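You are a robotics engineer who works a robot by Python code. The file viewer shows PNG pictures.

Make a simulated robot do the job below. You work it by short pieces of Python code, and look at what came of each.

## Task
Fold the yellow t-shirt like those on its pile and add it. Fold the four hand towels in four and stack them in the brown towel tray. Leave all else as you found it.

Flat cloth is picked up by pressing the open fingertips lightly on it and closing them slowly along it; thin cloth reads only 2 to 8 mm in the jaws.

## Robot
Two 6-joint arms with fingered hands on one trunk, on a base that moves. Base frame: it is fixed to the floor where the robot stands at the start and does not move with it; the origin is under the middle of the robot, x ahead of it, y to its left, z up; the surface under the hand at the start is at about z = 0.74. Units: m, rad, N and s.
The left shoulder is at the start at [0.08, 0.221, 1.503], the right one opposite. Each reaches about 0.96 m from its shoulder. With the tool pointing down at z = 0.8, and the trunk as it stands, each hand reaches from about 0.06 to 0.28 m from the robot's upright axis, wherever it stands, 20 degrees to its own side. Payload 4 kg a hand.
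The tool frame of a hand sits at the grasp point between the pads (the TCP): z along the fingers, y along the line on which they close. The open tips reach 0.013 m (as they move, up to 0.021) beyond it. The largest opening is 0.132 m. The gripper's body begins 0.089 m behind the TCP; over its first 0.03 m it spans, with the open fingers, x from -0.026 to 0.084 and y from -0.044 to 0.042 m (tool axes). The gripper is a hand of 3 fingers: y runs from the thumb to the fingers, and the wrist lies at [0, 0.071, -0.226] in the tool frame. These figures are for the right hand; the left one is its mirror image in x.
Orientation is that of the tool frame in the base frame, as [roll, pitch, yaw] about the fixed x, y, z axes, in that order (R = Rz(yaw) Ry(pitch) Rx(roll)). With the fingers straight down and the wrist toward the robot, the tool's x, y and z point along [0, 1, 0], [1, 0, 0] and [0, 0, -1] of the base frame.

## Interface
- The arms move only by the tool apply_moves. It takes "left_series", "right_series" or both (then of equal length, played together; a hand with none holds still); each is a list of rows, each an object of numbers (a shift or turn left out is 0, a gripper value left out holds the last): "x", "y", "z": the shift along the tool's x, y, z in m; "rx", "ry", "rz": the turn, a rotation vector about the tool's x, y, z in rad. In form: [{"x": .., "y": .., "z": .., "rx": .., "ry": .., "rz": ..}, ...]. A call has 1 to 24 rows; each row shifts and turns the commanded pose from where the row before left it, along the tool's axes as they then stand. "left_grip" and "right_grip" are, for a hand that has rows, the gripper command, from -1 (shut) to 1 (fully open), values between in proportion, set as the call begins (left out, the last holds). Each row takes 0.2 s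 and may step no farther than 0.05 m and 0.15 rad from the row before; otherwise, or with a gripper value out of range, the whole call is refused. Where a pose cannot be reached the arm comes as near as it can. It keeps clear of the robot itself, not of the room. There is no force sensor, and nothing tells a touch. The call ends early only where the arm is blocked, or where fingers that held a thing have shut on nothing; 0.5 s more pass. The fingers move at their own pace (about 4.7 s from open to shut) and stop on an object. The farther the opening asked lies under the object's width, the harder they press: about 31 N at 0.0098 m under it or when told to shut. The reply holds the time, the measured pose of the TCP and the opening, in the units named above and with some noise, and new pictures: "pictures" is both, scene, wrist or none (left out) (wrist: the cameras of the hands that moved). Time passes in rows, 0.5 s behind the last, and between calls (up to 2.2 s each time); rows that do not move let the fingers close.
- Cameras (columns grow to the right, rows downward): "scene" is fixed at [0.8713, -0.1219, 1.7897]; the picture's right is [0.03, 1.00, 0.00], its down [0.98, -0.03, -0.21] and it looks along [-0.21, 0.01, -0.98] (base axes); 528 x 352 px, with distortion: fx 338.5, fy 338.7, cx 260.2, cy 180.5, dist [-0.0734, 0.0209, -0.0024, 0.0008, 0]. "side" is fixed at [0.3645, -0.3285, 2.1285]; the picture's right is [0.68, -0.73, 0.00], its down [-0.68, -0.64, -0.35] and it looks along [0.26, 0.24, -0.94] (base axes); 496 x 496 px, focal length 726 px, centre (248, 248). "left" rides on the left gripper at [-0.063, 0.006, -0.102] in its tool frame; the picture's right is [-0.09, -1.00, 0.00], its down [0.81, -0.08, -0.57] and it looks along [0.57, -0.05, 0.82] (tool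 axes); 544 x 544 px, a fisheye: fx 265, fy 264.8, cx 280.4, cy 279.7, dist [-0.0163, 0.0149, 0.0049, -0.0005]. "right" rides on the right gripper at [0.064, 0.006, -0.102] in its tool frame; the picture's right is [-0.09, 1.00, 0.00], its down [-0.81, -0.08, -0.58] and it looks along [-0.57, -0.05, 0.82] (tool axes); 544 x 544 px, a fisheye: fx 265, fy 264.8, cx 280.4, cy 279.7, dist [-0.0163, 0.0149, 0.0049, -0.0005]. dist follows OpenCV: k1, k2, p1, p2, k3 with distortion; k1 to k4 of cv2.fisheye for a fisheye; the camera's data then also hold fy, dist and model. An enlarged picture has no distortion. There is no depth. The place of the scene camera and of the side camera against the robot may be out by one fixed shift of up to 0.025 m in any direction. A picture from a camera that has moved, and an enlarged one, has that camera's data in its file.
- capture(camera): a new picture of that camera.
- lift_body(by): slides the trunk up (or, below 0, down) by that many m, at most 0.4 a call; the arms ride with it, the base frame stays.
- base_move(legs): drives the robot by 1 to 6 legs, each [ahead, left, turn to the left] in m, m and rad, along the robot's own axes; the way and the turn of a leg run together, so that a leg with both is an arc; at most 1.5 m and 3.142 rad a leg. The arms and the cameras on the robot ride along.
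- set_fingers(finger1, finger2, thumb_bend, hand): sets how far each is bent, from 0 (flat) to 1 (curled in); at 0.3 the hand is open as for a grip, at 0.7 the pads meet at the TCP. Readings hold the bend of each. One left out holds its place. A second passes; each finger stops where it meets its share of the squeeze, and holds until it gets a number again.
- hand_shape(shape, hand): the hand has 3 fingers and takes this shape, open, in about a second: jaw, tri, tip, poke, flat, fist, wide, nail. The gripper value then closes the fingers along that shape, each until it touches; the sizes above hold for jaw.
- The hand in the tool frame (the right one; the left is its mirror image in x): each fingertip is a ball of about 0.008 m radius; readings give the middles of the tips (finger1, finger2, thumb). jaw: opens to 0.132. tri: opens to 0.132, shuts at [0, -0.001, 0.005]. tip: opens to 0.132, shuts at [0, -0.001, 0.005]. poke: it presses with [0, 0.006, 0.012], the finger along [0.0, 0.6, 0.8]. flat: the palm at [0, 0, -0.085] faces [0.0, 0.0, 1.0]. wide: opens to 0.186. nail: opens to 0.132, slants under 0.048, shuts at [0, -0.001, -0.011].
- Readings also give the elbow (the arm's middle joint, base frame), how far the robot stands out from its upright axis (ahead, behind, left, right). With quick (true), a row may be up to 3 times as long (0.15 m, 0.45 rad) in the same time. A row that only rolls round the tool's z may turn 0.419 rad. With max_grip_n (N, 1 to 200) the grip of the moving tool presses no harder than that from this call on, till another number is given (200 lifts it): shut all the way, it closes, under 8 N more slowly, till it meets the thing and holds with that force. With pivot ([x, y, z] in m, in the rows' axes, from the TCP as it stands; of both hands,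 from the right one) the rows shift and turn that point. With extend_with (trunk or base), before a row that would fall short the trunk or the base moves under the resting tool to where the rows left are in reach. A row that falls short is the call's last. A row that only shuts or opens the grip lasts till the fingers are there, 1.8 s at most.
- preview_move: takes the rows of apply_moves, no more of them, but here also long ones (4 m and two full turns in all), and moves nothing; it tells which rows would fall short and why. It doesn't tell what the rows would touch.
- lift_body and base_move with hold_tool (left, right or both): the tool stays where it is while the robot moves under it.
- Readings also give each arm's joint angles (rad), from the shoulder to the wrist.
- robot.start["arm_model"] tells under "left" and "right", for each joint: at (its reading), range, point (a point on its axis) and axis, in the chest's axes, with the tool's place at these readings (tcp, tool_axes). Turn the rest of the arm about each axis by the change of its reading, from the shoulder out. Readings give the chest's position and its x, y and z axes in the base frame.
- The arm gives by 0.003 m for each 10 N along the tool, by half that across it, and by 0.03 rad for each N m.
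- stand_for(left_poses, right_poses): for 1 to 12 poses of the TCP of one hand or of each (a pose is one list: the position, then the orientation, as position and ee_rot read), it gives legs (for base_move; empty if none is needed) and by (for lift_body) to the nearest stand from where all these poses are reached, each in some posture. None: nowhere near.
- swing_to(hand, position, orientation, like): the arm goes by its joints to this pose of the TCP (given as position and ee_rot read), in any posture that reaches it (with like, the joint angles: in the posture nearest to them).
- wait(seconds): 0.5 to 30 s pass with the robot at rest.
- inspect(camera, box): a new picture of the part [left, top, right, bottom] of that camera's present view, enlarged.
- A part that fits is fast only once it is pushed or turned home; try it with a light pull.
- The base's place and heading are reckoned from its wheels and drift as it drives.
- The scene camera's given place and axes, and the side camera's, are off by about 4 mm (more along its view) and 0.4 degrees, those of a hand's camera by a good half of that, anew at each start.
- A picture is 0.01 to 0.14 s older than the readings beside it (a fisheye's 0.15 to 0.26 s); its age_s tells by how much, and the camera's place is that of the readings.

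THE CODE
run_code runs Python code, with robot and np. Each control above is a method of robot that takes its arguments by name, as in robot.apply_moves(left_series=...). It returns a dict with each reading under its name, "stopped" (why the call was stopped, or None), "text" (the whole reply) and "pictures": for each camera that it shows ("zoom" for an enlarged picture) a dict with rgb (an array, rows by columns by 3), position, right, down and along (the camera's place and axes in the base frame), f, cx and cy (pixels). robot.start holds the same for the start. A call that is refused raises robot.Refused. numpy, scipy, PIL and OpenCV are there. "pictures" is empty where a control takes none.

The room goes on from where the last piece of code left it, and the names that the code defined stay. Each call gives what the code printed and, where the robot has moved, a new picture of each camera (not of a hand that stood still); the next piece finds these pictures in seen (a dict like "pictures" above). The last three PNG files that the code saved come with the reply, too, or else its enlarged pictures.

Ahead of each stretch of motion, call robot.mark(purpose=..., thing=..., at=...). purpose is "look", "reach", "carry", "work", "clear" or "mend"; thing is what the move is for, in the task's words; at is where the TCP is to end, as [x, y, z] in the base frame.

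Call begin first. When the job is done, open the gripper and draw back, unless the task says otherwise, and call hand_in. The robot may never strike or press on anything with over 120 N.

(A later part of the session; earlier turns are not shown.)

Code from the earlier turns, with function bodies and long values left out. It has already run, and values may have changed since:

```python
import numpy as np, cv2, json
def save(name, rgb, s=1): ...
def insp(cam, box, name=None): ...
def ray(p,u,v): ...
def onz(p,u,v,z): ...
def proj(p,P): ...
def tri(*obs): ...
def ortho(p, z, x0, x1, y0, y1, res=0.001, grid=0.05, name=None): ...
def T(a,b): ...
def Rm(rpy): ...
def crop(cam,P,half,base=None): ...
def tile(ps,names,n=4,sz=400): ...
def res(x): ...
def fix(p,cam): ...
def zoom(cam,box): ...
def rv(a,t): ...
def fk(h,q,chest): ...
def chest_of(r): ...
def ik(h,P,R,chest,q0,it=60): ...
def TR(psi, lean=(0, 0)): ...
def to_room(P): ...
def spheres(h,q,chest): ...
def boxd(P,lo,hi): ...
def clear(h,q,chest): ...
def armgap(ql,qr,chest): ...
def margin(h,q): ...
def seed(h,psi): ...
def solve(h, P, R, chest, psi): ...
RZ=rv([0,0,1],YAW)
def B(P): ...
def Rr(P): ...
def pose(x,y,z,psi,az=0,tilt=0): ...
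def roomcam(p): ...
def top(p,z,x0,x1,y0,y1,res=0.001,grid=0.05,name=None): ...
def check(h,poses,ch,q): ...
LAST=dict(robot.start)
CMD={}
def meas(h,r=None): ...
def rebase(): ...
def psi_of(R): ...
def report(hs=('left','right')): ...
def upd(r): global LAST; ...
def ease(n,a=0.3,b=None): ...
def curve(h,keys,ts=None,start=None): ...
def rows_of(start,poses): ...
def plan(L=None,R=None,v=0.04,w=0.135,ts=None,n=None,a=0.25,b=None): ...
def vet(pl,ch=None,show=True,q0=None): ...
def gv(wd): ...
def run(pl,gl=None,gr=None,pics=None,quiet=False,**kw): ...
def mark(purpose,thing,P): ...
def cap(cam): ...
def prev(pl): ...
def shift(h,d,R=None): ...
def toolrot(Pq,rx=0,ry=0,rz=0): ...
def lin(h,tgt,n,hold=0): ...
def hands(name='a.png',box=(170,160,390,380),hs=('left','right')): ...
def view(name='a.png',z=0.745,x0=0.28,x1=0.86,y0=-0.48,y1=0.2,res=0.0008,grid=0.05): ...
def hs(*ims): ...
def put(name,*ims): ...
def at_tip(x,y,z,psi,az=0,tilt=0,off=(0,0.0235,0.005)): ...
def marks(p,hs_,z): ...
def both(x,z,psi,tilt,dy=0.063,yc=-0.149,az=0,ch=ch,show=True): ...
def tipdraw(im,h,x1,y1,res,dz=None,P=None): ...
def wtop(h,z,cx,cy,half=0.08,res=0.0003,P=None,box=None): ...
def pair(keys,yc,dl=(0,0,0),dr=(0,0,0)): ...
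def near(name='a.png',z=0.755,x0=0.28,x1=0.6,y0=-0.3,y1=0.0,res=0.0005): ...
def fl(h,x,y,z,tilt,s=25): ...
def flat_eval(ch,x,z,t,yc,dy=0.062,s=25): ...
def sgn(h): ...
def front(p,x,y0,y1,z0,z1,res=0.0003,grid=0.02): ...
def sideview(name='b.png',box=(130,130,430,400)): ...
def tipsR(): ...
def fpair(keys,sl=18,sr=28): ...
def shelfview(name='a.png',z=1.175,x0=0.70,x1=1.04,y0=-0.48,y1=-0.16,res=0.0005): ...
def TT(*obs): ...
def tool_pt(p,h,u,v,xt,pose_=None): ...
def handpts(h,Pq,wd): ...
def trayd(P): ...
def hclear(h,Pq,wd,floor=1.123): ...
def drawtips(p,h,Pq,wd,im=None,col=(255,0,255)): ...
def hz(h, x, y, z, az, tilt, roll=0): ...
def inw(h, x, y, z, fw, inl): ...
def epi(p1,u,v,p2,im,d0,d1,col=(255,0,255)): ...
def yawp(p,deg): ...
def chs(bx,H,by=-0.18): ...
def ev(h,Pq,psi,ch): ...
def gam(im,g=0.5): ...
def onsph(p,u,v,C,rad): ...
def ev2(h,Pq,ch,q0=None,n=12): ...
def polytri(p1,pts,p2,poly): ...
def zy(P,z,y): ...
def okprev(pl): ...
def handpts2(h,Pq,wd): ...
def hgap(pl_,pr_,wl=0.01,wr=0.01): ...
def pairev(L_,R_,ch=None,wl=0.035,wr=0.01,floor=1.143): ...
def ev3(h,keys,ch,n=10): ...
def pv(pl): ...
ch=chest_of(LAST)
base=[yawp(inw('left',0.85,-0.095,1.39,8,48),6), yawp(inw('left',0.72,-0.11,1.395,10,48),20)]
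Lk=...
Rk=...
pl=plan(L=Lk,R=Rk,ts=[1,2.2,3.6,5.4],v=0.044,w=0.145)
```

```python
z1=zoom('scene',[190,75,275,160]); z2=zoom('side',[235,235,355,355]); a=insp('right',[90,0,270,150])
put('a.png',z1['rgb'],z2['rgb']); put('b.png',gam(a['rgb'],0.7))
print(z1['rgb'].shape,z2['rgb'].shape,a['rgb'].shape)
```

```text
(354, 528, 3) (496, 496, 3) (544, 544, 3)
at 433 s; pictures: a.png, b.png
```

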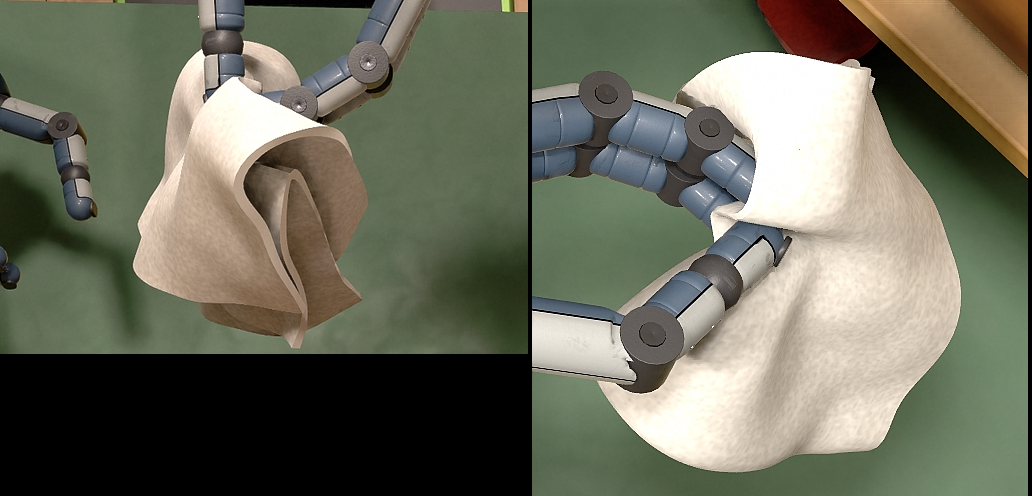

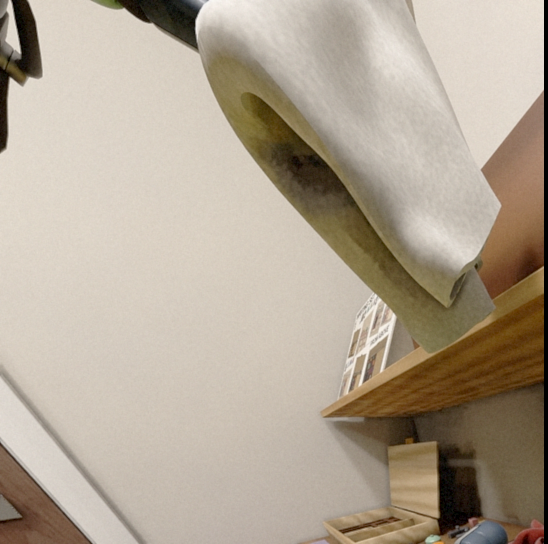

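```python
cand_s={'A':(303,312),'D':(298,346),'C':(360,298),'B':(335,255),'sh':(134,262)}
cand_d={'p1':(325,62),'p2':(341,70),'p3':(350,447),'p4':(150,97)}
cand_r={'r1':(500,207),'r2':(492,310),'r3':(428,352),'r4':(448,305),'r5':(480,265)}
def tri2(p,u,q,v):
    o1=np.array(p['position']);o2=np.array(q['position'])
    d1=ray(p,*u);d2=ray(q,*v)
    d1=d1[1] if isinstance(d1,tuple) else d1; d2=d2[1] if isinstance(d2,tuple) else d2
    d1=np.ravel(d1);d2=np.ravel(d2)
    t=np.linalg.lstsq(np.c_[d1,-d2],o2-o1,rcond=None)[0]
    X1=o1+t[0]*d1;X2=o2+t[1]*d2
    return Rr((X1+X2)/2),np.linalg.norm(X1-X2)
for k,u in cand_s.items():
    for n,v in cand_d.items():
        X,e=tri2(z1,u,z2,v)
        if e<0.012:print(k,n,np.round(X,3),round(e,4))
    for n,v in cand_r.items():
        X,e=tri2(z1,u,a,v)
        if e<0.012:print(k,n,np.round(X,3),round(e,4))
```

```text
A p1 [ 0.696 -0.121  1.159] 0.0018
A p2 [ 0.697 -0.124  1.158] 0.0078
A r4 [ 0.674 -0.121  1.103] 0.0104
D p1 [ 0.704 -0.12   1.137] 0.0063
D p2 [ 0.705 -0.123  1.136] 0.0001
D r2 [ 0.702 -0.128  1.106] 0.0117
D r5 [ 0.706 -0.123  1.138] 0.0012
C r3 [ 0.658 -0.094  1.075] 0.0073
C r4 [ 0.678 -0.097  1.114] 0.0091
B r3 [ 0.641 -0.111  1.071] 0.0077
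sh p3 [ 0.634 -0.214  1.051] 0.0106
sh r1 [ 0.662 -0.206  1.123] 0.0009
sh r2 [ 0.64  -0.215  1.068] 0.005
sh r5 [ 0.645 -0.209  1.091] 0.0116
at 433 s; pictures: none, as the robot has not moved
```

```python
report()
ch=chest_of(LAST)
for z in(1.05,1.15):
  for az in(0,25,50):
    for tilt in(130,150):
      out=[]
      for roll in(-120,-80,-40,0,40,80):
        p_=hz('right',0.66,-0.16,z,az,tilt,roll)
        e,m,c,q=ev2('right',p_,ch,n=8)
        if e<0.001:
            th=-(RZ.T@p_[1])[:,1]
            out.append('r%d m%.2f c%.2f thaz%d'%(roll,m,c[0],np.degrees(np.arctan2(th[1],th[0]))))
      print(z,az,tilt,out)
```

```text
left [ 0.6153 -0.1403  1.2102] psi 59 err mm [ 0.3 -0.3  0.2] rot [-0.003 -0.002  0.003] w 0.0011 [0.72, 0.72, 0.68] tipz [1.2195 1.197  1.2114]
right [ 0.5842 -0.299   0.951 ] psi -50 err mm [-0.8  1.   1. ] rot [-0.002 -0.003  0.003] w 0.0443 [0.57, 0.57, 0.57] tipz [0.9644 0.9403 0.9512]
t 432.5 chest [0.098, -0.1804, 1.3733] stopped None
1.05 0 130 ['r-120 m0.87 c0.12 thaz-41', 'r-80 m0.87 c0.12 thaz15', 'r0 m0.15 c0.11 thaz90', 'r40 m0.01 c0.07 thaz118']
1.05 0 150 ['r-120 m0.76 c0.08 thaz-33', 'r0 m0.19 c0.05 thaz90', 'r40 m0.18 c0.03 thaz126']
1.05 25 130 ['r-120 m0.84 c0.12 thaz-16', 'r-80 m0.80 c0.11 thaz40', 'r-40 m0.90 c0.11 thaz86', 'r0 m0.64 c0.10 thaz115', 'r40 m0.27 c0.07 thaz143']
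1.05 25 150 ['r-40 m0.47 c0.07 thaz78', 'r0 m0.47 c0.05 thaz115']
1.05 50 130 ['r-120 m0.70 c0.11 thaz8', 'r-80 m0.89 c0.10 thaz65', 'r-40 m0.70 c0.09 thaz111', 'r0 m0.34 c0.09 thaz140', 'r40 m0.13 c0.07 thaz168']
1.05 50 150 ['r-80 m0.64 c0.08 thaz61', 'r-40 m0.56 c0.07 thaz103', 'r0 m0.06 c0.05 thaz140']
1.15 0 130 ['r-120 m0.70 c0.08 thaz-41', 'r-80 m0.58 c0.08 thaz15', 'r-40 m0.60 c0.08 thaz61', 'r0 m0.36 c0.08 thaz90', 'r40 m0.06 c0.07 thaz118']
1.15 0 150 ['r-120 m0.88 c0.06 thaz-33', 'r-80 m0.87 c0.06 thaz11', 'r0 m0.28 c0.07 thaz90', 'r40 m0.18 c0.06 thaz126']
1.15 25 130 ['r-120 m0.55 c0.07 thaz-16', 'r-80 m0.51 c0.08 thaz40', 'r-40 m0.61 c0.08 thaz86', 'r0 m0.76 c0.07 thaz115', 'r40 m0.30 c0.06 thaz143']
1.15 25 150 ['r-120 m0.86 c0.05 thaz-8', 'r-80 m0.12 c0.06 thaz36', 'r-40 m0.66 c0.07 thaz78', 'r0 m0.52 c0.06 thaz115', 'r40 m0.24 c0.05 thaz151']
1.15 50 130 ['r-120 m0.56 c0.06 thaz8', 'r-80 m0.61 c0.07 thaz65', 'r-40 m0.75 c0.06 thaz111', 'r0 m0.49 c0.05 thaz140', 'r40 m0.35 c0.05 thaz168']
1.15 50 150 ['r-120 m0.04 c0.05 thaz16', 'r-80 m0.87 c0.06 thaz61', 'r-40 m0.72 c0.05 thaz103', 'r0 m0.30 c0.04 thaz140', 'r40 m0.03 c0.04 thaz176']
at 433 s; pictures: none, as the robot has not moved
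```

```python
for (x,y,z) in[(0.68,-0.14,1.10),(0.66,-0.16,1.05),(0.68,-0.2,1.0)]:
  for az,tilt,roll in[(0,130,-120),(25,130,-120),(25,150,-120),(0,150,-120),(25,140,-135),(45,135,-140),(45,120,-140)]:
    p_=hz('right',x,y,z,az,tilt,roll)
    mid=hz('right',0.63,-0.25,z-0.08,35,115,roll*0.55)
    th=-(RZ.T@p_[1])[:,1]
    print((x,y,z),az,tilt,roll,np.round(th,2),pv(plan(R=[mid,p_]))[:170])
```

```text
(0.68, -0.14, 1.1) 0 130 -120 [ 0.56 -0.5  -0.66] ok
(0.68, -0.14, 1.1) 25 130 -120 [ 0.72 -0.22 -0.66] ok
(0.68, -0.14, 1.1) 25 150 -120 [ 0.89 -0.14 -0.43] right hand would fall short: row 17, 18, 19, 20, 21, 22, 23 (row 17: the arm can't take that pose from this posture; short by 0.006 m and 0.052 rad; a
(0.68, -0.14, 1.1) 0 150 -120 [ 0.75 -0.5  -0.43] right hand would fall short: row 16, 17 (row 16: the arm can't take that pose from this posture; short by 0.023 m and 0.244 rad; another posture of th
(0.68, -0.14, 1.1) 25 140 -135 [ 0.79 -0.41 -0.45] right hand would fall short: row 17, 18, 19 (row 17: the arm can't take that pose from this posture; short by 0.005 m and 0.035 rad; another posture o
(0.68, -0.14, 1.1) 45 135 -140 [ 0.86 -0.22 -0.45] right hand would fall short: row 19 (row 19: the arm can't take that pose from this posture; short by 0.008 m and 0.07 rad; another posture of the arm
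(0.68, -0.14, 1.1) 45 120 -140 [ 0.77 -0.31 -0.56] ok
(0.66, -0.16, 1.05) 0 130 -120 [ 0.56 -0.5  -0.66] right hand would fall short: row 16 (row 16: the arm can't take that pose from this posture; short by 0.009 m and 0.105 rad; another posture of the ar
(0.66, -0.16, 1.05) 25 130 -120 [ 0.72 -0.22 -0.66] right hand would fall short: row 17, 18, 19, 20, 21, 22 (row 17: the arm can't take that pose from this posture; short by 0.005 m and 0.035 rad; anoth
(0.66, -0.16, 1.05) 25 150 -120 [ 0.89 -0.14 -0.43] right hand would fall short: row 17, 18, 19, 20, 21, 22, 23 (row 17: joint 4 at its end (1 is at the shoulder); short by 0.004 m and 0.035 rad; anothe
(0.66, -0.16, 1.05) 0 150 -120 [ 0.75 -0.5  -0.43] right hand would fall short: row 16, 17, 18, 19, 20, 21, 22, 23, 24 (row 16: the arm can't take that pose from this posture; short by 0.022 m and 0.27
(0.66, -0.16, 1.05) 25 140 -135 [ 0.79 -0.41 -0.45] right hand would fall short: row 17, 18, 19, 20, 21, 22, 23, 24 (row 17: the arm can't take that pose from this posture; short by 0.01 m and 0.105 rad
(0.66, -0.16, 1.05) 45 135 -140 [ 0.86 -0.22 -0.45] right hand would fall short: row 19, 20, 21, 22, 23, 24 (row 19: joint 6 at its end (1 is at the shoulder); short by 0.015 m and 0.105 rad; another po
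(0.66, -0.16, 1.05) 45 120 -140 [ 0.77 -0.31 -0.56] ok
(0.68, -0.2, 1.0) 0 130 -120 [ 0.56 -0.5  -0.66] ok
(0.68, -0.2, 1.0) 25 130 -120 [ 0.72 -0.22 -0.66] right hand would fall short: row 18, 19, 20, 21, 22 (row 18: the arm can't take that pose from this posture; short by 0.011 m and 0.087 rad; another p
(0.68, -0.2, 1.0) 25 150 -120 [ 0.89 -0.14 -0.43] right hand would fall short: row 18, 19, 20, 21, 22 (row 18: joint 4 at its end (1 is at the shoulder); short by 0.012 m and 0.122 rad; another postur
(0.68, -0.2, 1.0) 0 150 -120 [ 0.75 -0.5  -0.43] right hand would fall short: row 16, 17, 18, 19, 20, 21, 22, 23, 24 (row 16: joint 4 at its end (1 is at the shoulder); short by 0.017 m and 0.244 rad
(0.68, -0.2, 1.0) 25 140 -135 [ 0.79 -0.41 -0.45] right hand would fall short: row 17, 18, 19, 20, 21, 22, 23, 24 (row 17: joint 4, 6 at its end (1 is at the shoulder); short by 0.004 m and 0.052 rad;
(0.68, -0.2, 1.0) 45 135 -140 [ 0.86 -0.22 -0.45] right hand would fall short: row 19, 20, 21, 22, 23, 24 (row 19: joint 6 at its end (1 is at the shoulder); short by 0.013 m and 0.105 rad; another po
(0.68, -0.2, 1.0) 45 120 -140 [ 0.77 -0.31 -0.56] right hand would fall short: row 22 (row 22: joint 6 at its end (1 is at the shoulder); short by 0.007 m and 0.07 rad; another posture of the arm reac
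at 433 s; pictures: scene, side
```

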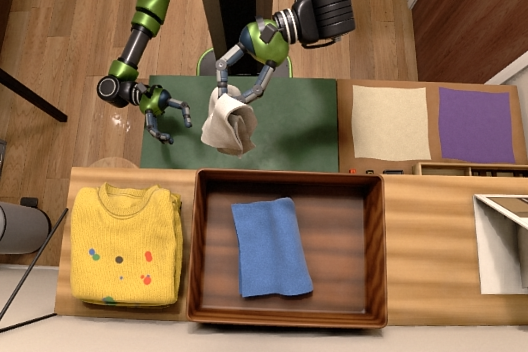

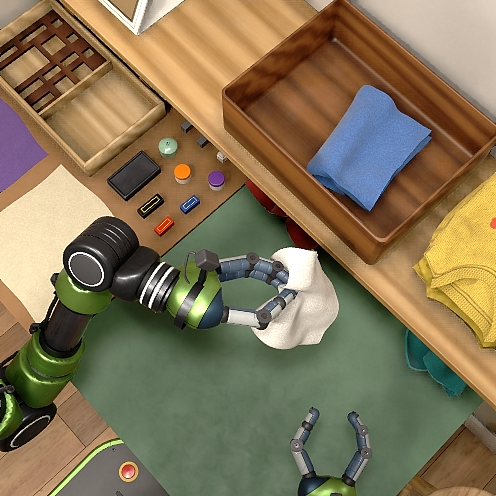

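```python
Lk=[inw('left',0.61,-0.17,1.235,6,46)]
for R_ in [hz('right',0.595,-0.20,1.025,15,125,0),hz('right',0.595,-0.21,1.025,28,125,0),hz('right',0.60,-0.21,1.025,28,130,-15)]:
    pl=plan(L=Lk,R=[R_]);Q=vet(pl);print(pv(pl))
    u=R_[1][:,2];print('  then',ev3('right',[R_,(R_[0]+0.09*u,R_[1])],ch), pv(plan(R=[R_,(R_[0]+0.09*u,R_[1])])))
```

```text
left N 12 maxerr 0.000@0 margin 0.13@0 clear 0.093 trayF @11 q [-0.07  0.52  2.08  1.51 -1.62  2.49]
right N 12 maxerr 0.000@11 margin 0.22@0 clear 0.090 table @9 q [-0.25 -0.3   1.66  2.31 -0.99 -1.06]
armgap 0.203@11
ok
  then e0.000 m0.65 (path 0.29) c0.089 q[ 1.67  2.21 -0.89 -0.89] ok
left N 12 maxerr 0.000@0 margin 0.13@0 clear 0.093 trayF @11 q [-0.07  0.52  2.08  1.51 -1.62  2.49]
right N 12 maxerr 0.000@0 margin 0.22@0 clear 0.088 table @11 q [-0.07 -0.25  1.61  2.12 -1.31 -0.79]
armgap 0.221@11
ok
  then e0.000 m0.77 (path 0.26) c0.087 q[ 1.63  2.09 -1.16 -0.68] ok
left N 12 maxerr 0.000@0 margin 0.13@0 clear 0.093 trayF @11 q [-0.07  0.52  2.08  1.51 -1.62  2.49]
right N 12 maxerr 0.000@0 margin 0.22@0 clear 0.086 table @11 q [-0.07 -0.23  1.6   2.06 -1.22 -1.03]
armgap 0.227@11
ok
  then e0.000 m0.85 (path 0.27) c0.084 q[ 1.65  2.01 -1.07 -0.89] ok
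at 433 s; pictures: scene, side
```

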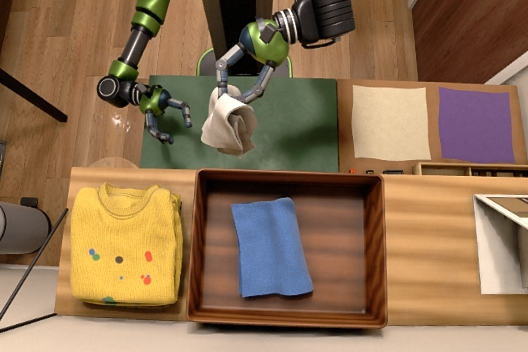

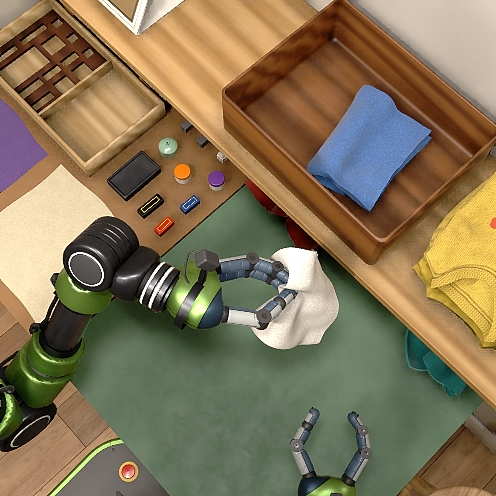

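```python
R_=hz('right',0.595,-0.21,1.025,25,127,0)
pl=plan(L=Lk,R=[R_])
mark('mend','white hand towel',R_[0])
r=run(pl,gr=0.045)
z1=zoom('scene',[180,70,270,170]); z2=zoom('side',[235,235,375,375]); a=insp('right',[150,60,400,310]); b=insp('left',[110,90,370,350])
put('a.png',z1['rgb'],z2['rgb']); put('b.png',gam(a['rgb'],0.7),b['rgb'])
```

```text
left [ 0.6098 -0.1705  1.2351] psi 84 err mm [-0.2 -0.5  0.1] rot [ 0.    -0.005  0.002] w 0.0008 [0.72, 0.71, 0.68] tipz [1.2312 1.2278 1.2414]
right [ 0.594  -0.2091  1.0257] psi -65 err mm [-1.   0.9  0.7] rot [-0.002  0.001  0.005] w 0.0443 [0.57, 0.57, 0.57] tipz [1.0391 1.019  1.0277]
t 435.8 chest [0.0986, -0.1802, 1.3733] stopped None
at 436 s; pictures: scene, right, left, side, a.png, b.png
```

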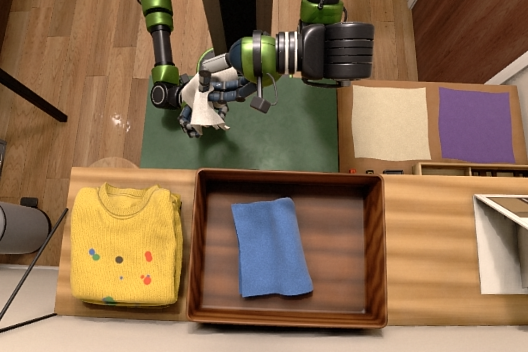

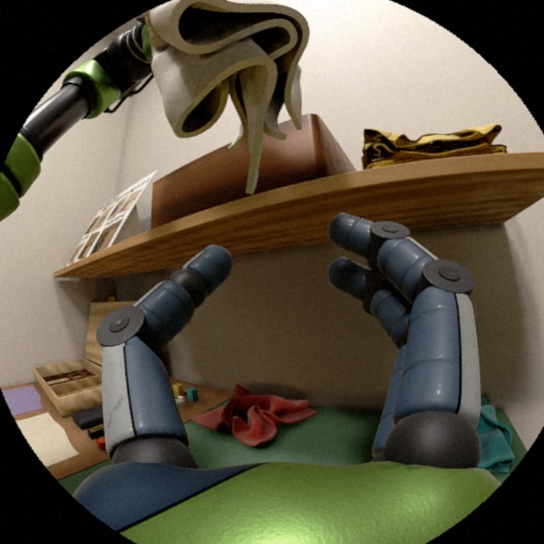

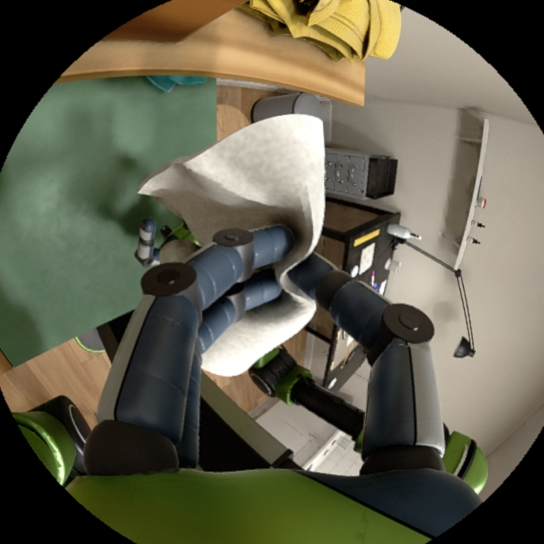

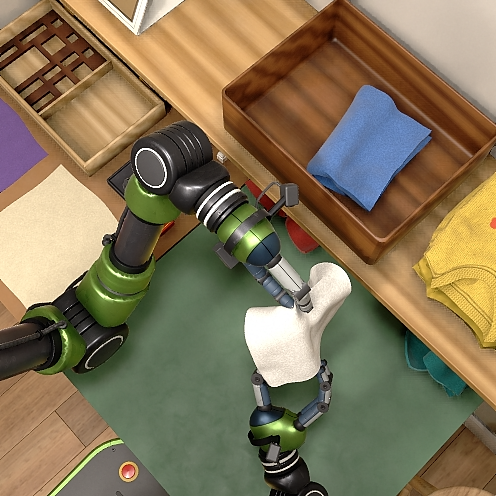

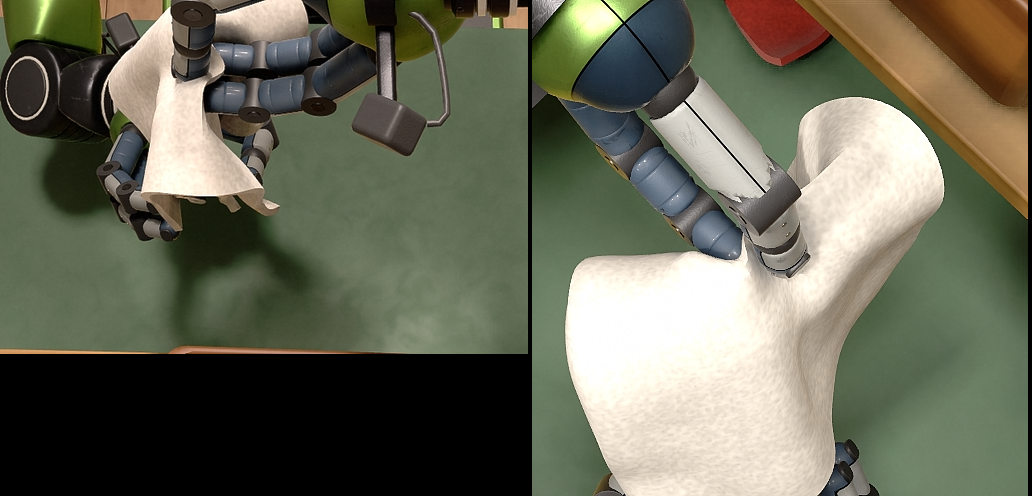

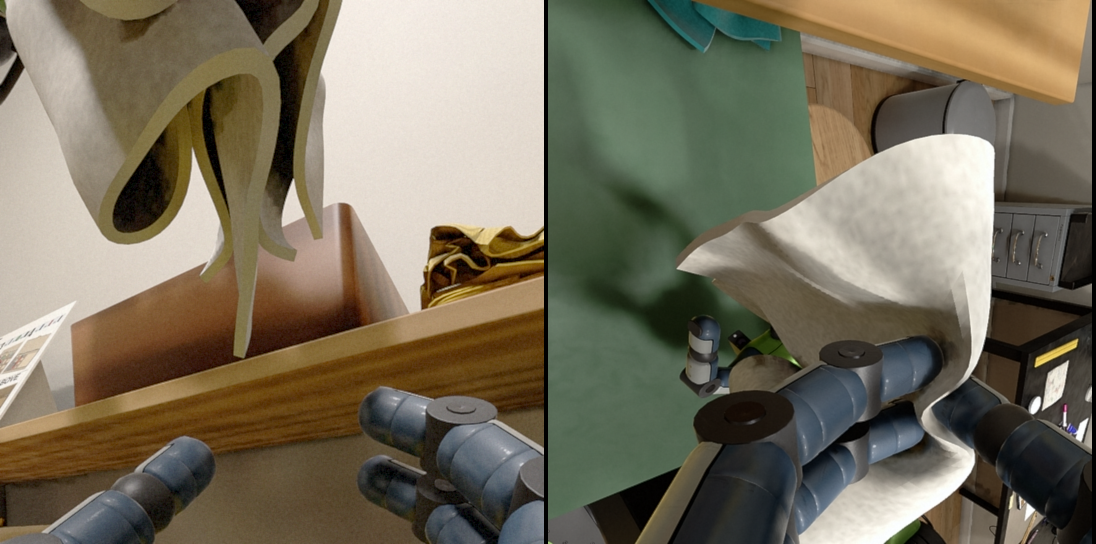

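```python
cand_s={'s1':(237,212),'s2':(276,208),'s3':(197,202),'s4':(180,229),'s5':(266,215)}
cand_r={'C':(240,357),'B':(205,275),'D':(293,258),'A':(318,238)}
for k,u in cand_s.items():
    for n,v in cand_r.items():
        X,e=tri2(z1,u,a,v)
        if e<0.012:print(k,n,np.round(X,3),round(e,4))
for n,v in cand_r.items():
    X,e=tri2(b,(131,268),a,v);print('left',n,np.round(X,3),round(e,4))
z3=zoom('scene',[190,112,232,140]);put('a.png',z3['rgb'])
```

```text
s1 C [ 0.624 -0.178  1.077] 0.0054
s2 B [ 0.641 -0.149  1.129] 0.0045
s3 D [ 0.635 -0.198  1.118] 0.0005
s3 A [ 0.641 -0.202  1.127] 0.0108
s4 A [ 0.659 -0.202  1.139] 0.0027
s5 C [ 0.632 -0.165  1.083] 0.0081
s5 B [ 0.642 -0.152  1.128] 0.0114
left C [ 0.632 -0.163  1.081] 0.012
left B [ 0.638 -0.146  1.129] 0.0045
left D [ 0.641 -0.17   1.121] 0.0474
left A [ 0.64  -0.177  1.122] 0.0605
at 436 s; pictures: a.png
```

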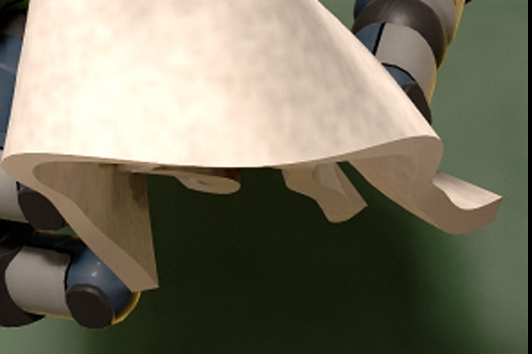

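```python
G=hz('right',0.622,-0.180,1.091,25,135,0)
pl=plan(R=[G]);vet(pl);assert okprev(pl)
mark('mend','white hand towel corner',G[0])
r=run(pl,gr=0.032)
z1=zoom('scene',[185,100,240,145]); a=insp('right',[180,160,380,360])
put('a.png',z1['rgb'],gam(a['rgb'],0.7))
```

```text
right N 2 maxerr 0.000@0 margin 0.63@1 clear 0.103 table @0 q [-0.2  -0.14  1.63  2.24 -1.2  -0.94]
armgap 0.179@1
right [ 0.6209 -0.1794  1.0926] psi -65 err mm [-1.1  0.6  1.6] rot [ 0.004 -0.004  0.003] w 0.0307 [0.62, 0.61, 0.61] tipz [1.1042 1.0877 1.094 ]
t 437.1 chest [0.0989, -0.1801, 1.3733] stopped None
at 438 s; pictures: scene, right, side, a.png
```

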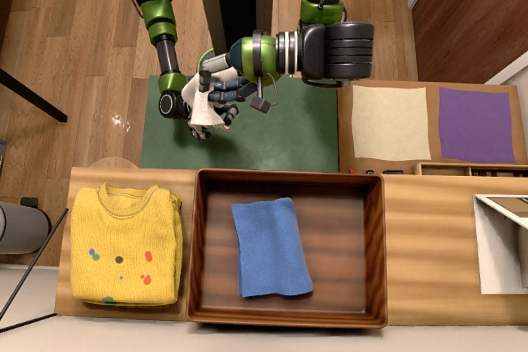

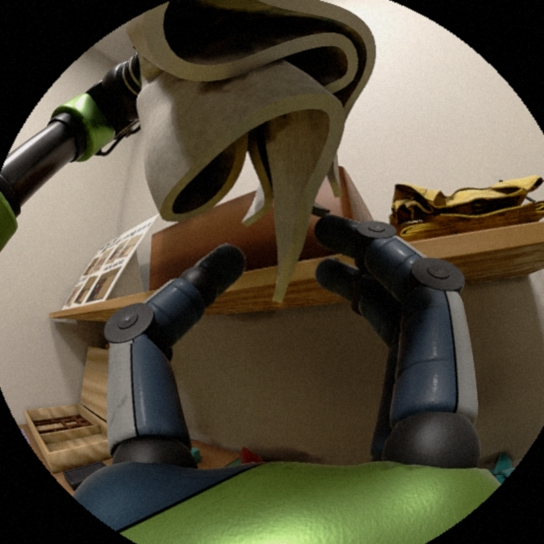

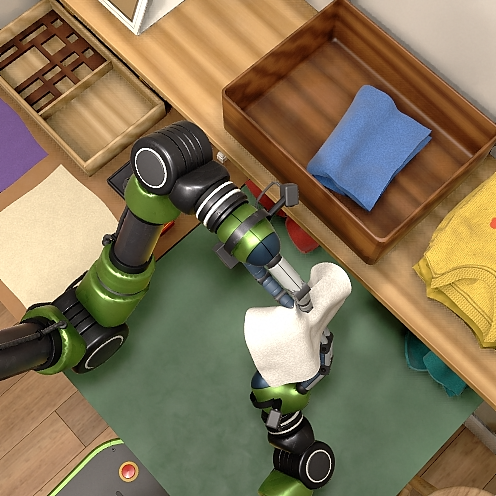

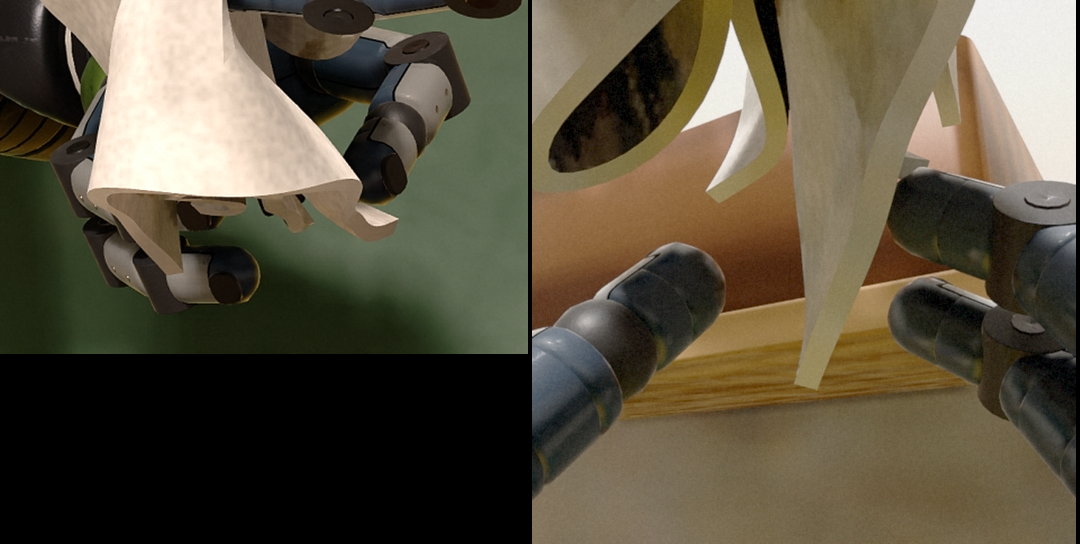

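```python
X,e=tri2(z1,(303,226),a,(274,386));print(X,e)
P,R=CMD['right'];print('tool',np.round(R.T@(B(X)-P),4))
r=run(lin('right',CMD['right'],1,hold=1),gr=0.0)
a=insp('right',[180,160,380,360]);z1=zoom('scene',[185,100,240,145])
put('a.png',z1['rgb'],gam(a['rgb'],0.7))
```

```text
[ 0.6225 -0.1789  1.0751] 0.0024868014305579967
tool [-0.0119 -0.0008 -0.0106]
Traceback (most recent call last):
  File "code219", line 3, in <module>
    r=run(lin('right',CMD['right'],1,hold=1),gr=0.0)
  File "code12", line 60, in run
    N=len(next(iter(pl.values())));k=int(np.ceil(N/24));cuts=[int(round(i*N/k)) for i in range(k+1)]
                    ^^^^^^^^^
AttributeError: 'list' object has no attribute 'values'
at 438 s; pictures: none, as the robot has not moved
```

```python
def grip(gl=None,gr=None,n=1,**kw):
    pl={}
    if gl is not None:pl['left']=[CMD['left']]*n
    if gr is not None:pl['right']=[CMD['right']]*n
    return run(pl,gl=gl,gr=gr,**kw)
print(gv(0.0))
r=grip(gr=0.0)
a=insp('right',[180,160,380,360]);z1=zoom('scene',[185,100,240,145])
put('a.png',z1['rgb'],gam(a['rgb'],0.7))
```

```text
-1.0
right [ 0.6209 -0.1794  1.0922] psi -65 err mm [-1.1  0.6  1.2] rot [ 0.002 -0.005  0.002] w 0.0 [0.71, 0.7, 0.7] tipz [1.1043 1.0894 1.0957]
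t 439.9 chest [0.0989, -0.1801, 1.3733] stopped None
at 440 s; pictures: scene, right, side, a.png
```

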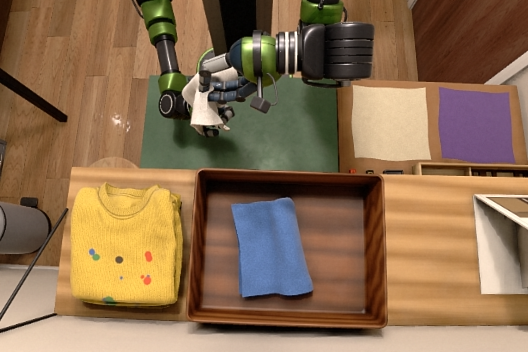

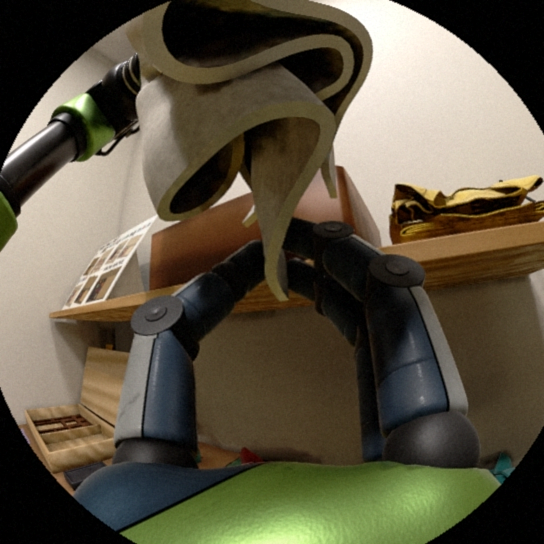

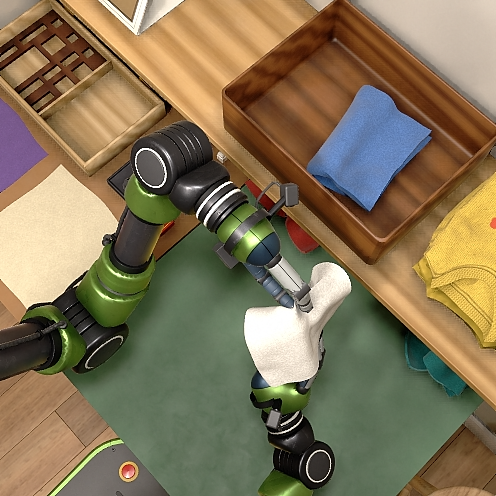

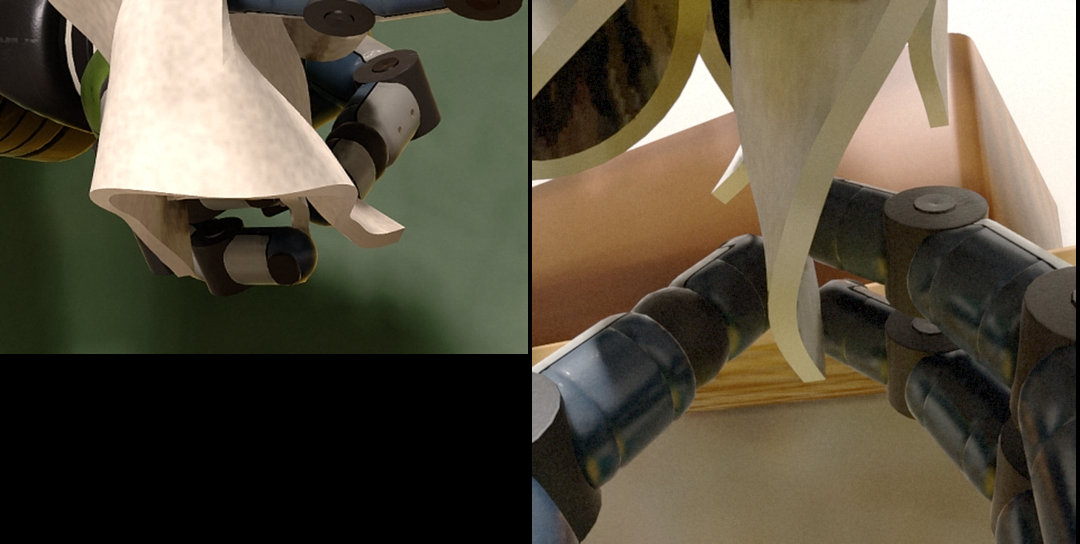

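```python
Rk=[hz('right',0.63,-0.255,1.08,25,118,0),hz('right',0.645,-0.27,1.13,22,90,0),hz('right',0.655,-0.255,1.17,18,70,0)]
Lk=[inw('left',0.61,-0.12,1.21,12,46),inw('left',0.605,-0.09,1.13,30,45),inw('left',0.60,-0.085,1.04,52,42)]
pl=plan(L=Lk,R=Rk,ts=[1,2,3]);Q=vet(pl);print(pv(pl))
print([hgap(a_,b_,0.01,0.01) for a_,b_ in zip(pl['left'],pl['right'])])
print([round(float(np.linalg.norm(a_[0]-b_[0])),3) for a_,b_ in zip(pl['left'],pl['right'])])
print(ev3('left',Lk+[hz('left',0.575,-0.13,0.93,-28,98)],ch))
```

```text
left N 15 maxerr 0.000@2 margin 0.29@9 clear 0.084 trayF @6 q [ 0.15 -0.06  2.08  1.53 -1.69  1.11]
right N 15 maxerr 0.000@0 margin 0.09@14 clear 0.100 shelf @9 q [ 0.04  0.01  2.47  0.99 -1.48  1.25]
armgap 0.167@10
ok
[0.11, 0.118, 0.126, 0.139, 0.15, 0.154, 0.146, 0.133, 0.125, 0.125, 0.129, 0.139, 0.149, 0.156, 0.159]
[0.146, 0.152, 0.161, 0.173, 0.184, 0.189, 0.186, 0.182, 0.183, 0.187, 0.195, 0.205, 0.213, 0.219, 0.221]
e0.000 m0.82 (path 0.29) c0.089 q[ 1.69  1.78 -1.17 -0.36]
at 440 s; pictures: scene, side
```

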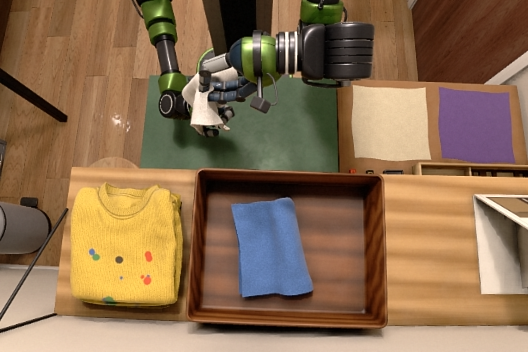

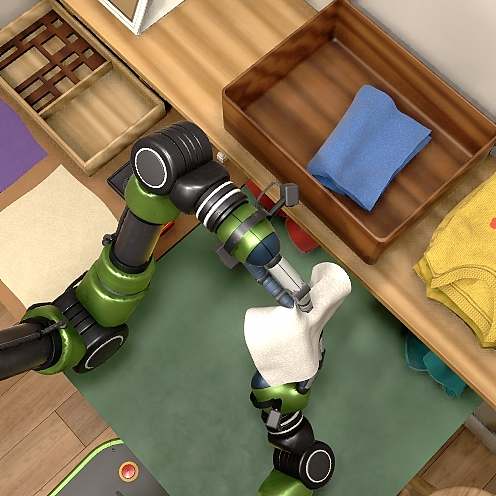

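```python
Rk[-1]=hz('right',0.655,-0.255,1.17,20,74,0)
pl=plan(L=Lk,R=Rk,ts=[1,2,3]);assert okprev(pl)
mark('mend','white hand towel',Rk[-1][0])
r=run(pl)
z1=zoom('scene',[160,60,290,175]); z2=zoom('side',[215,235,415,435])
put('a.png',z1['rgb'],z2['rgb'])
```

```text
left [ 0.6003 -0.0855  1.0402] psi 55 err mm [ 0.3 -0.5  0.2] rot [0.    0.003 0.006] w 0.0003 [0.72, 0.72, 0.68] tipz [1.0453 1.0277 1.0434]
right [ 0.6544 -0.2547  1.1714] psi -70 err mm [-0.6  0.3  1.4] rot [ 0.001 -0.003  0.002] w 0.0 [0.72, 0.74, 0.72] tipz [1.1818 1.1585 1.1708]
t 443.5 chest [0.0983, -0.1801, 1.3733] stopped None
at 444 s; pictures: scene, right, left, side, a.png
```

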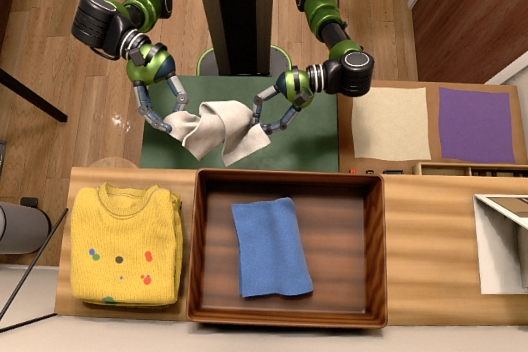

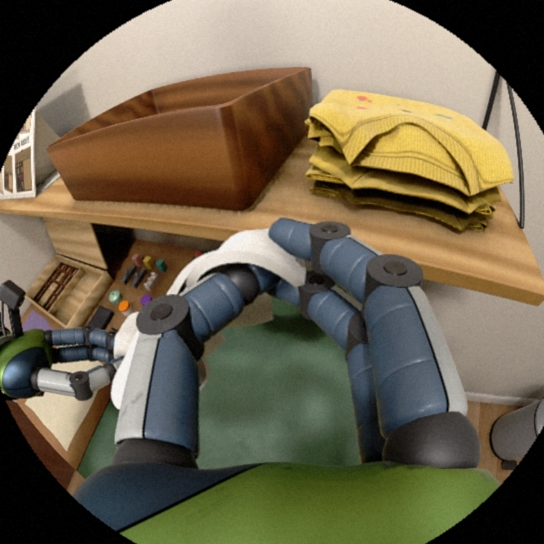

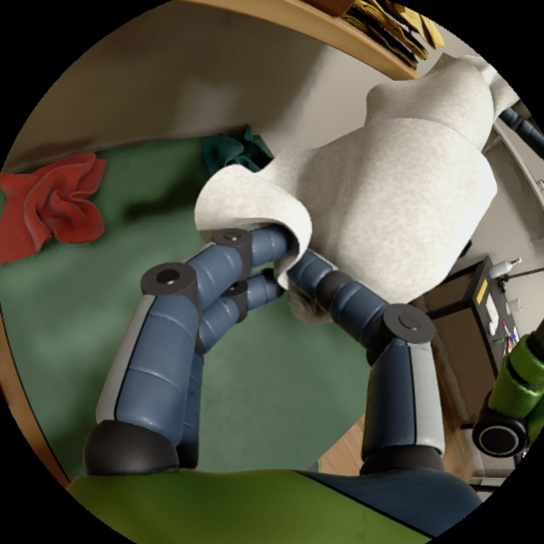

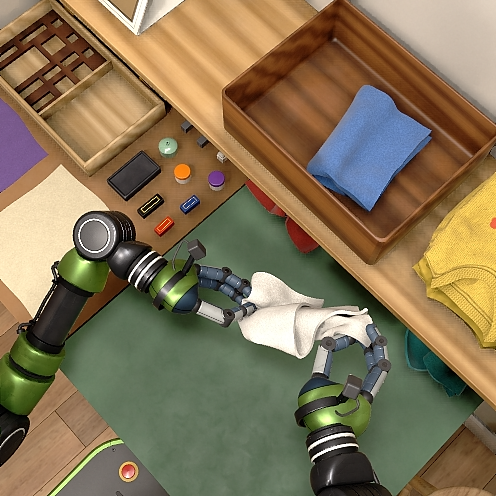

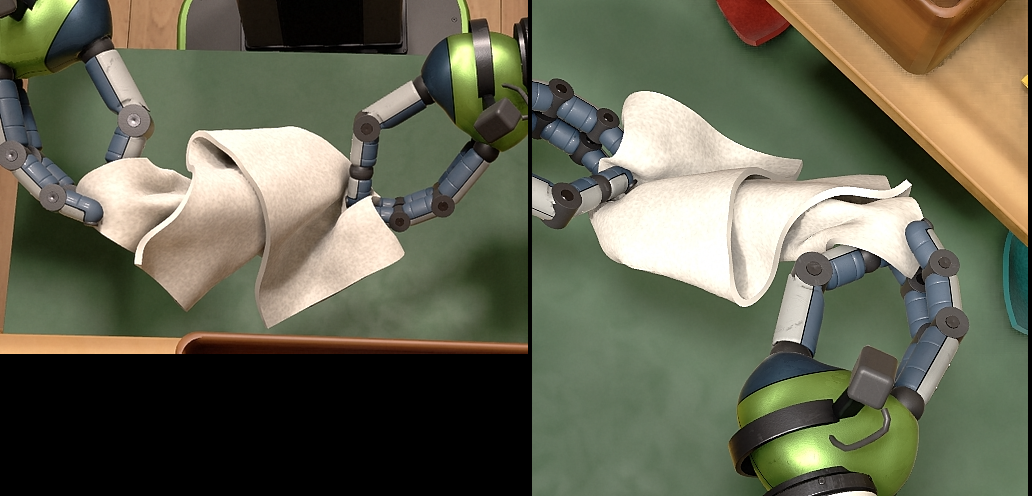

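```python
a=insp('right',[190,180,370,360]);z1=zoom('scene',[150,95,205,145]);z2=zoom('side',[325,295,395,365])
put('a.png',a['rgb'],z1['rgb']);put('b.png',z2['rgb'])
P,R=meas('right')[:2] if isinstance(meas('right'),tuple) else CMD['right']
print(LAST['right_fingertips'], LAST['right_bend'])
```

```text
[[0.0123, 0.0037, 0.0051], [-0.0127, -0.0015, 0.0026], [-0.0003, -0.0039, 0.0013]] [0.72, 0.74, 0.72]
at 444 s; pictures: a.png, b.png
```

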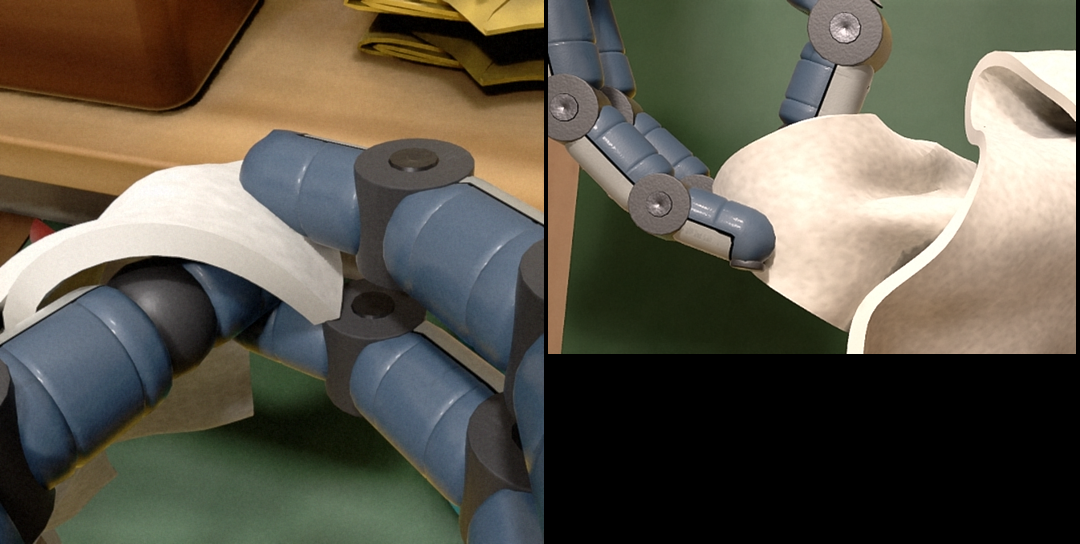

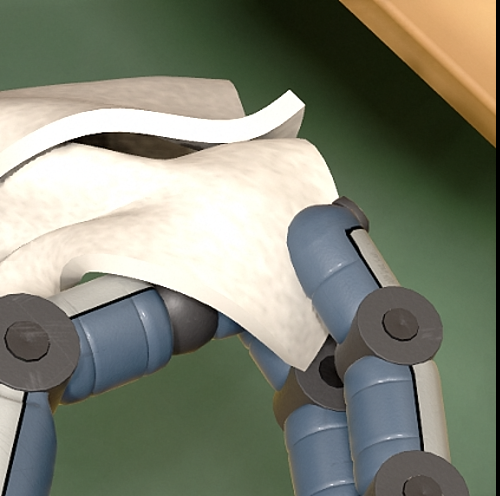

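```python
Lk=[inw('left',0.592,-0.10,0.99,60,42),hz('left',0.572,-0.115,0.935,-32,95)]
pl=plan(L=Lk,v=0.03,w=0.12);vet(pl);assert okprev(pl)
mark('mend','white hand towel',Lk[-1][0])
r=run(pl,gl=0.045);report(['right'])
z1=zoom('scene',[140,70,270,185]); z2=zoom('side',[245,255,425,435])
put('a.png',z1['rgb'],z2['rgb'])
```

```text
left N 9 maxerr 0.000@8 margin 0.33@0 clear 0.105 table @8 q [ 0.   -0.33  1.74  1.68 -1.33 -0.23]
armgap 0.188@0
left [ 0.5722 -0.1154  0.9352] psi 58 err mm [ 0.2 -0.4  0.2] rot [ 0.003 -0.002  0.002] w 0.0463 [0.57, 0.56, 0.56] tipz [0.9473 0.9241 0.9358]
t 446.6 chest [0.0976, -0.1801, 1.3733] stopped None
right [ 0.6541 -0.2547  1.1715] psi -70 err mm [-0.9  0.3  1.5] rot [ 0.001 -0.003  0.002] w 0.0 [0.72, 0.74, 0.72] tipz [1.1819 1.1586 1.1709]
t 446.6 chest [0.0976, -0.1801, 1.3733] stopped None
at 447 s; pictures: scene, left, side, a.png
```

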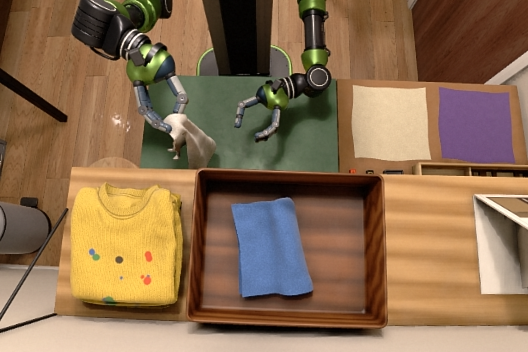

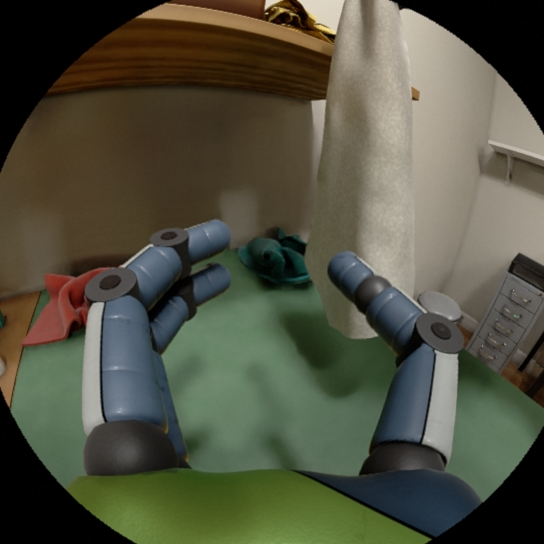

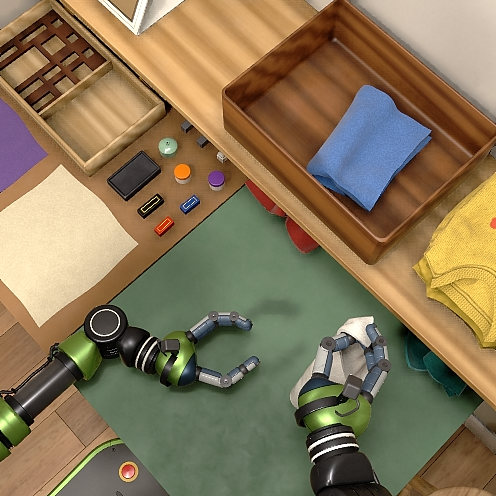

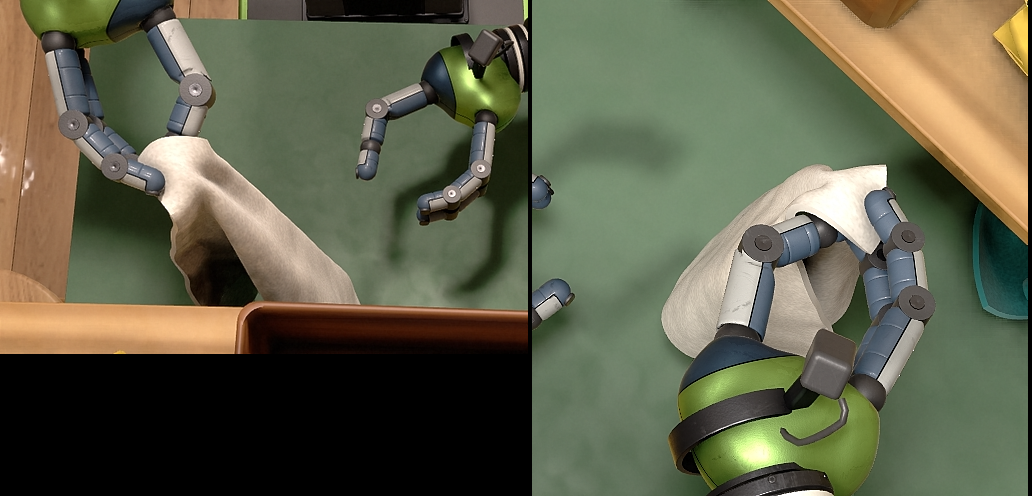

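```python
report()
z1=zoom('scene',[140,70,270,185]); z2=zoom('side',[265,295,415,445]); b=cap('left'); a=cap('right')
put('a.png',z1['rgb'],z2['rgb']);put('b.png',b['rgb'],a['rgb'])
```

```text
left [ 0.5722 -0.1154  0.9352] psi 58 err mm [ 0.2 -0.4  0.2] rot [ 0.003 -0.002  0.002] w 0.0463 [0.57, 0.56, 0.56] tipz [0.9473 0.9241 0.9358]
right [ 0.6541 -0.2547  1.1715] psi -70 err mm [-0.9  0.3  1.5] rot [ 0.001 -0.003  0.002] w 0.0 [0.72, 0.74, 0.72] tipz [1.1819 1.1586 1.1709]
t 446.6 chest [0.0976, -0.1801, 1.3733] stopped None
at 451 s; pictures: a.png, b.png
```

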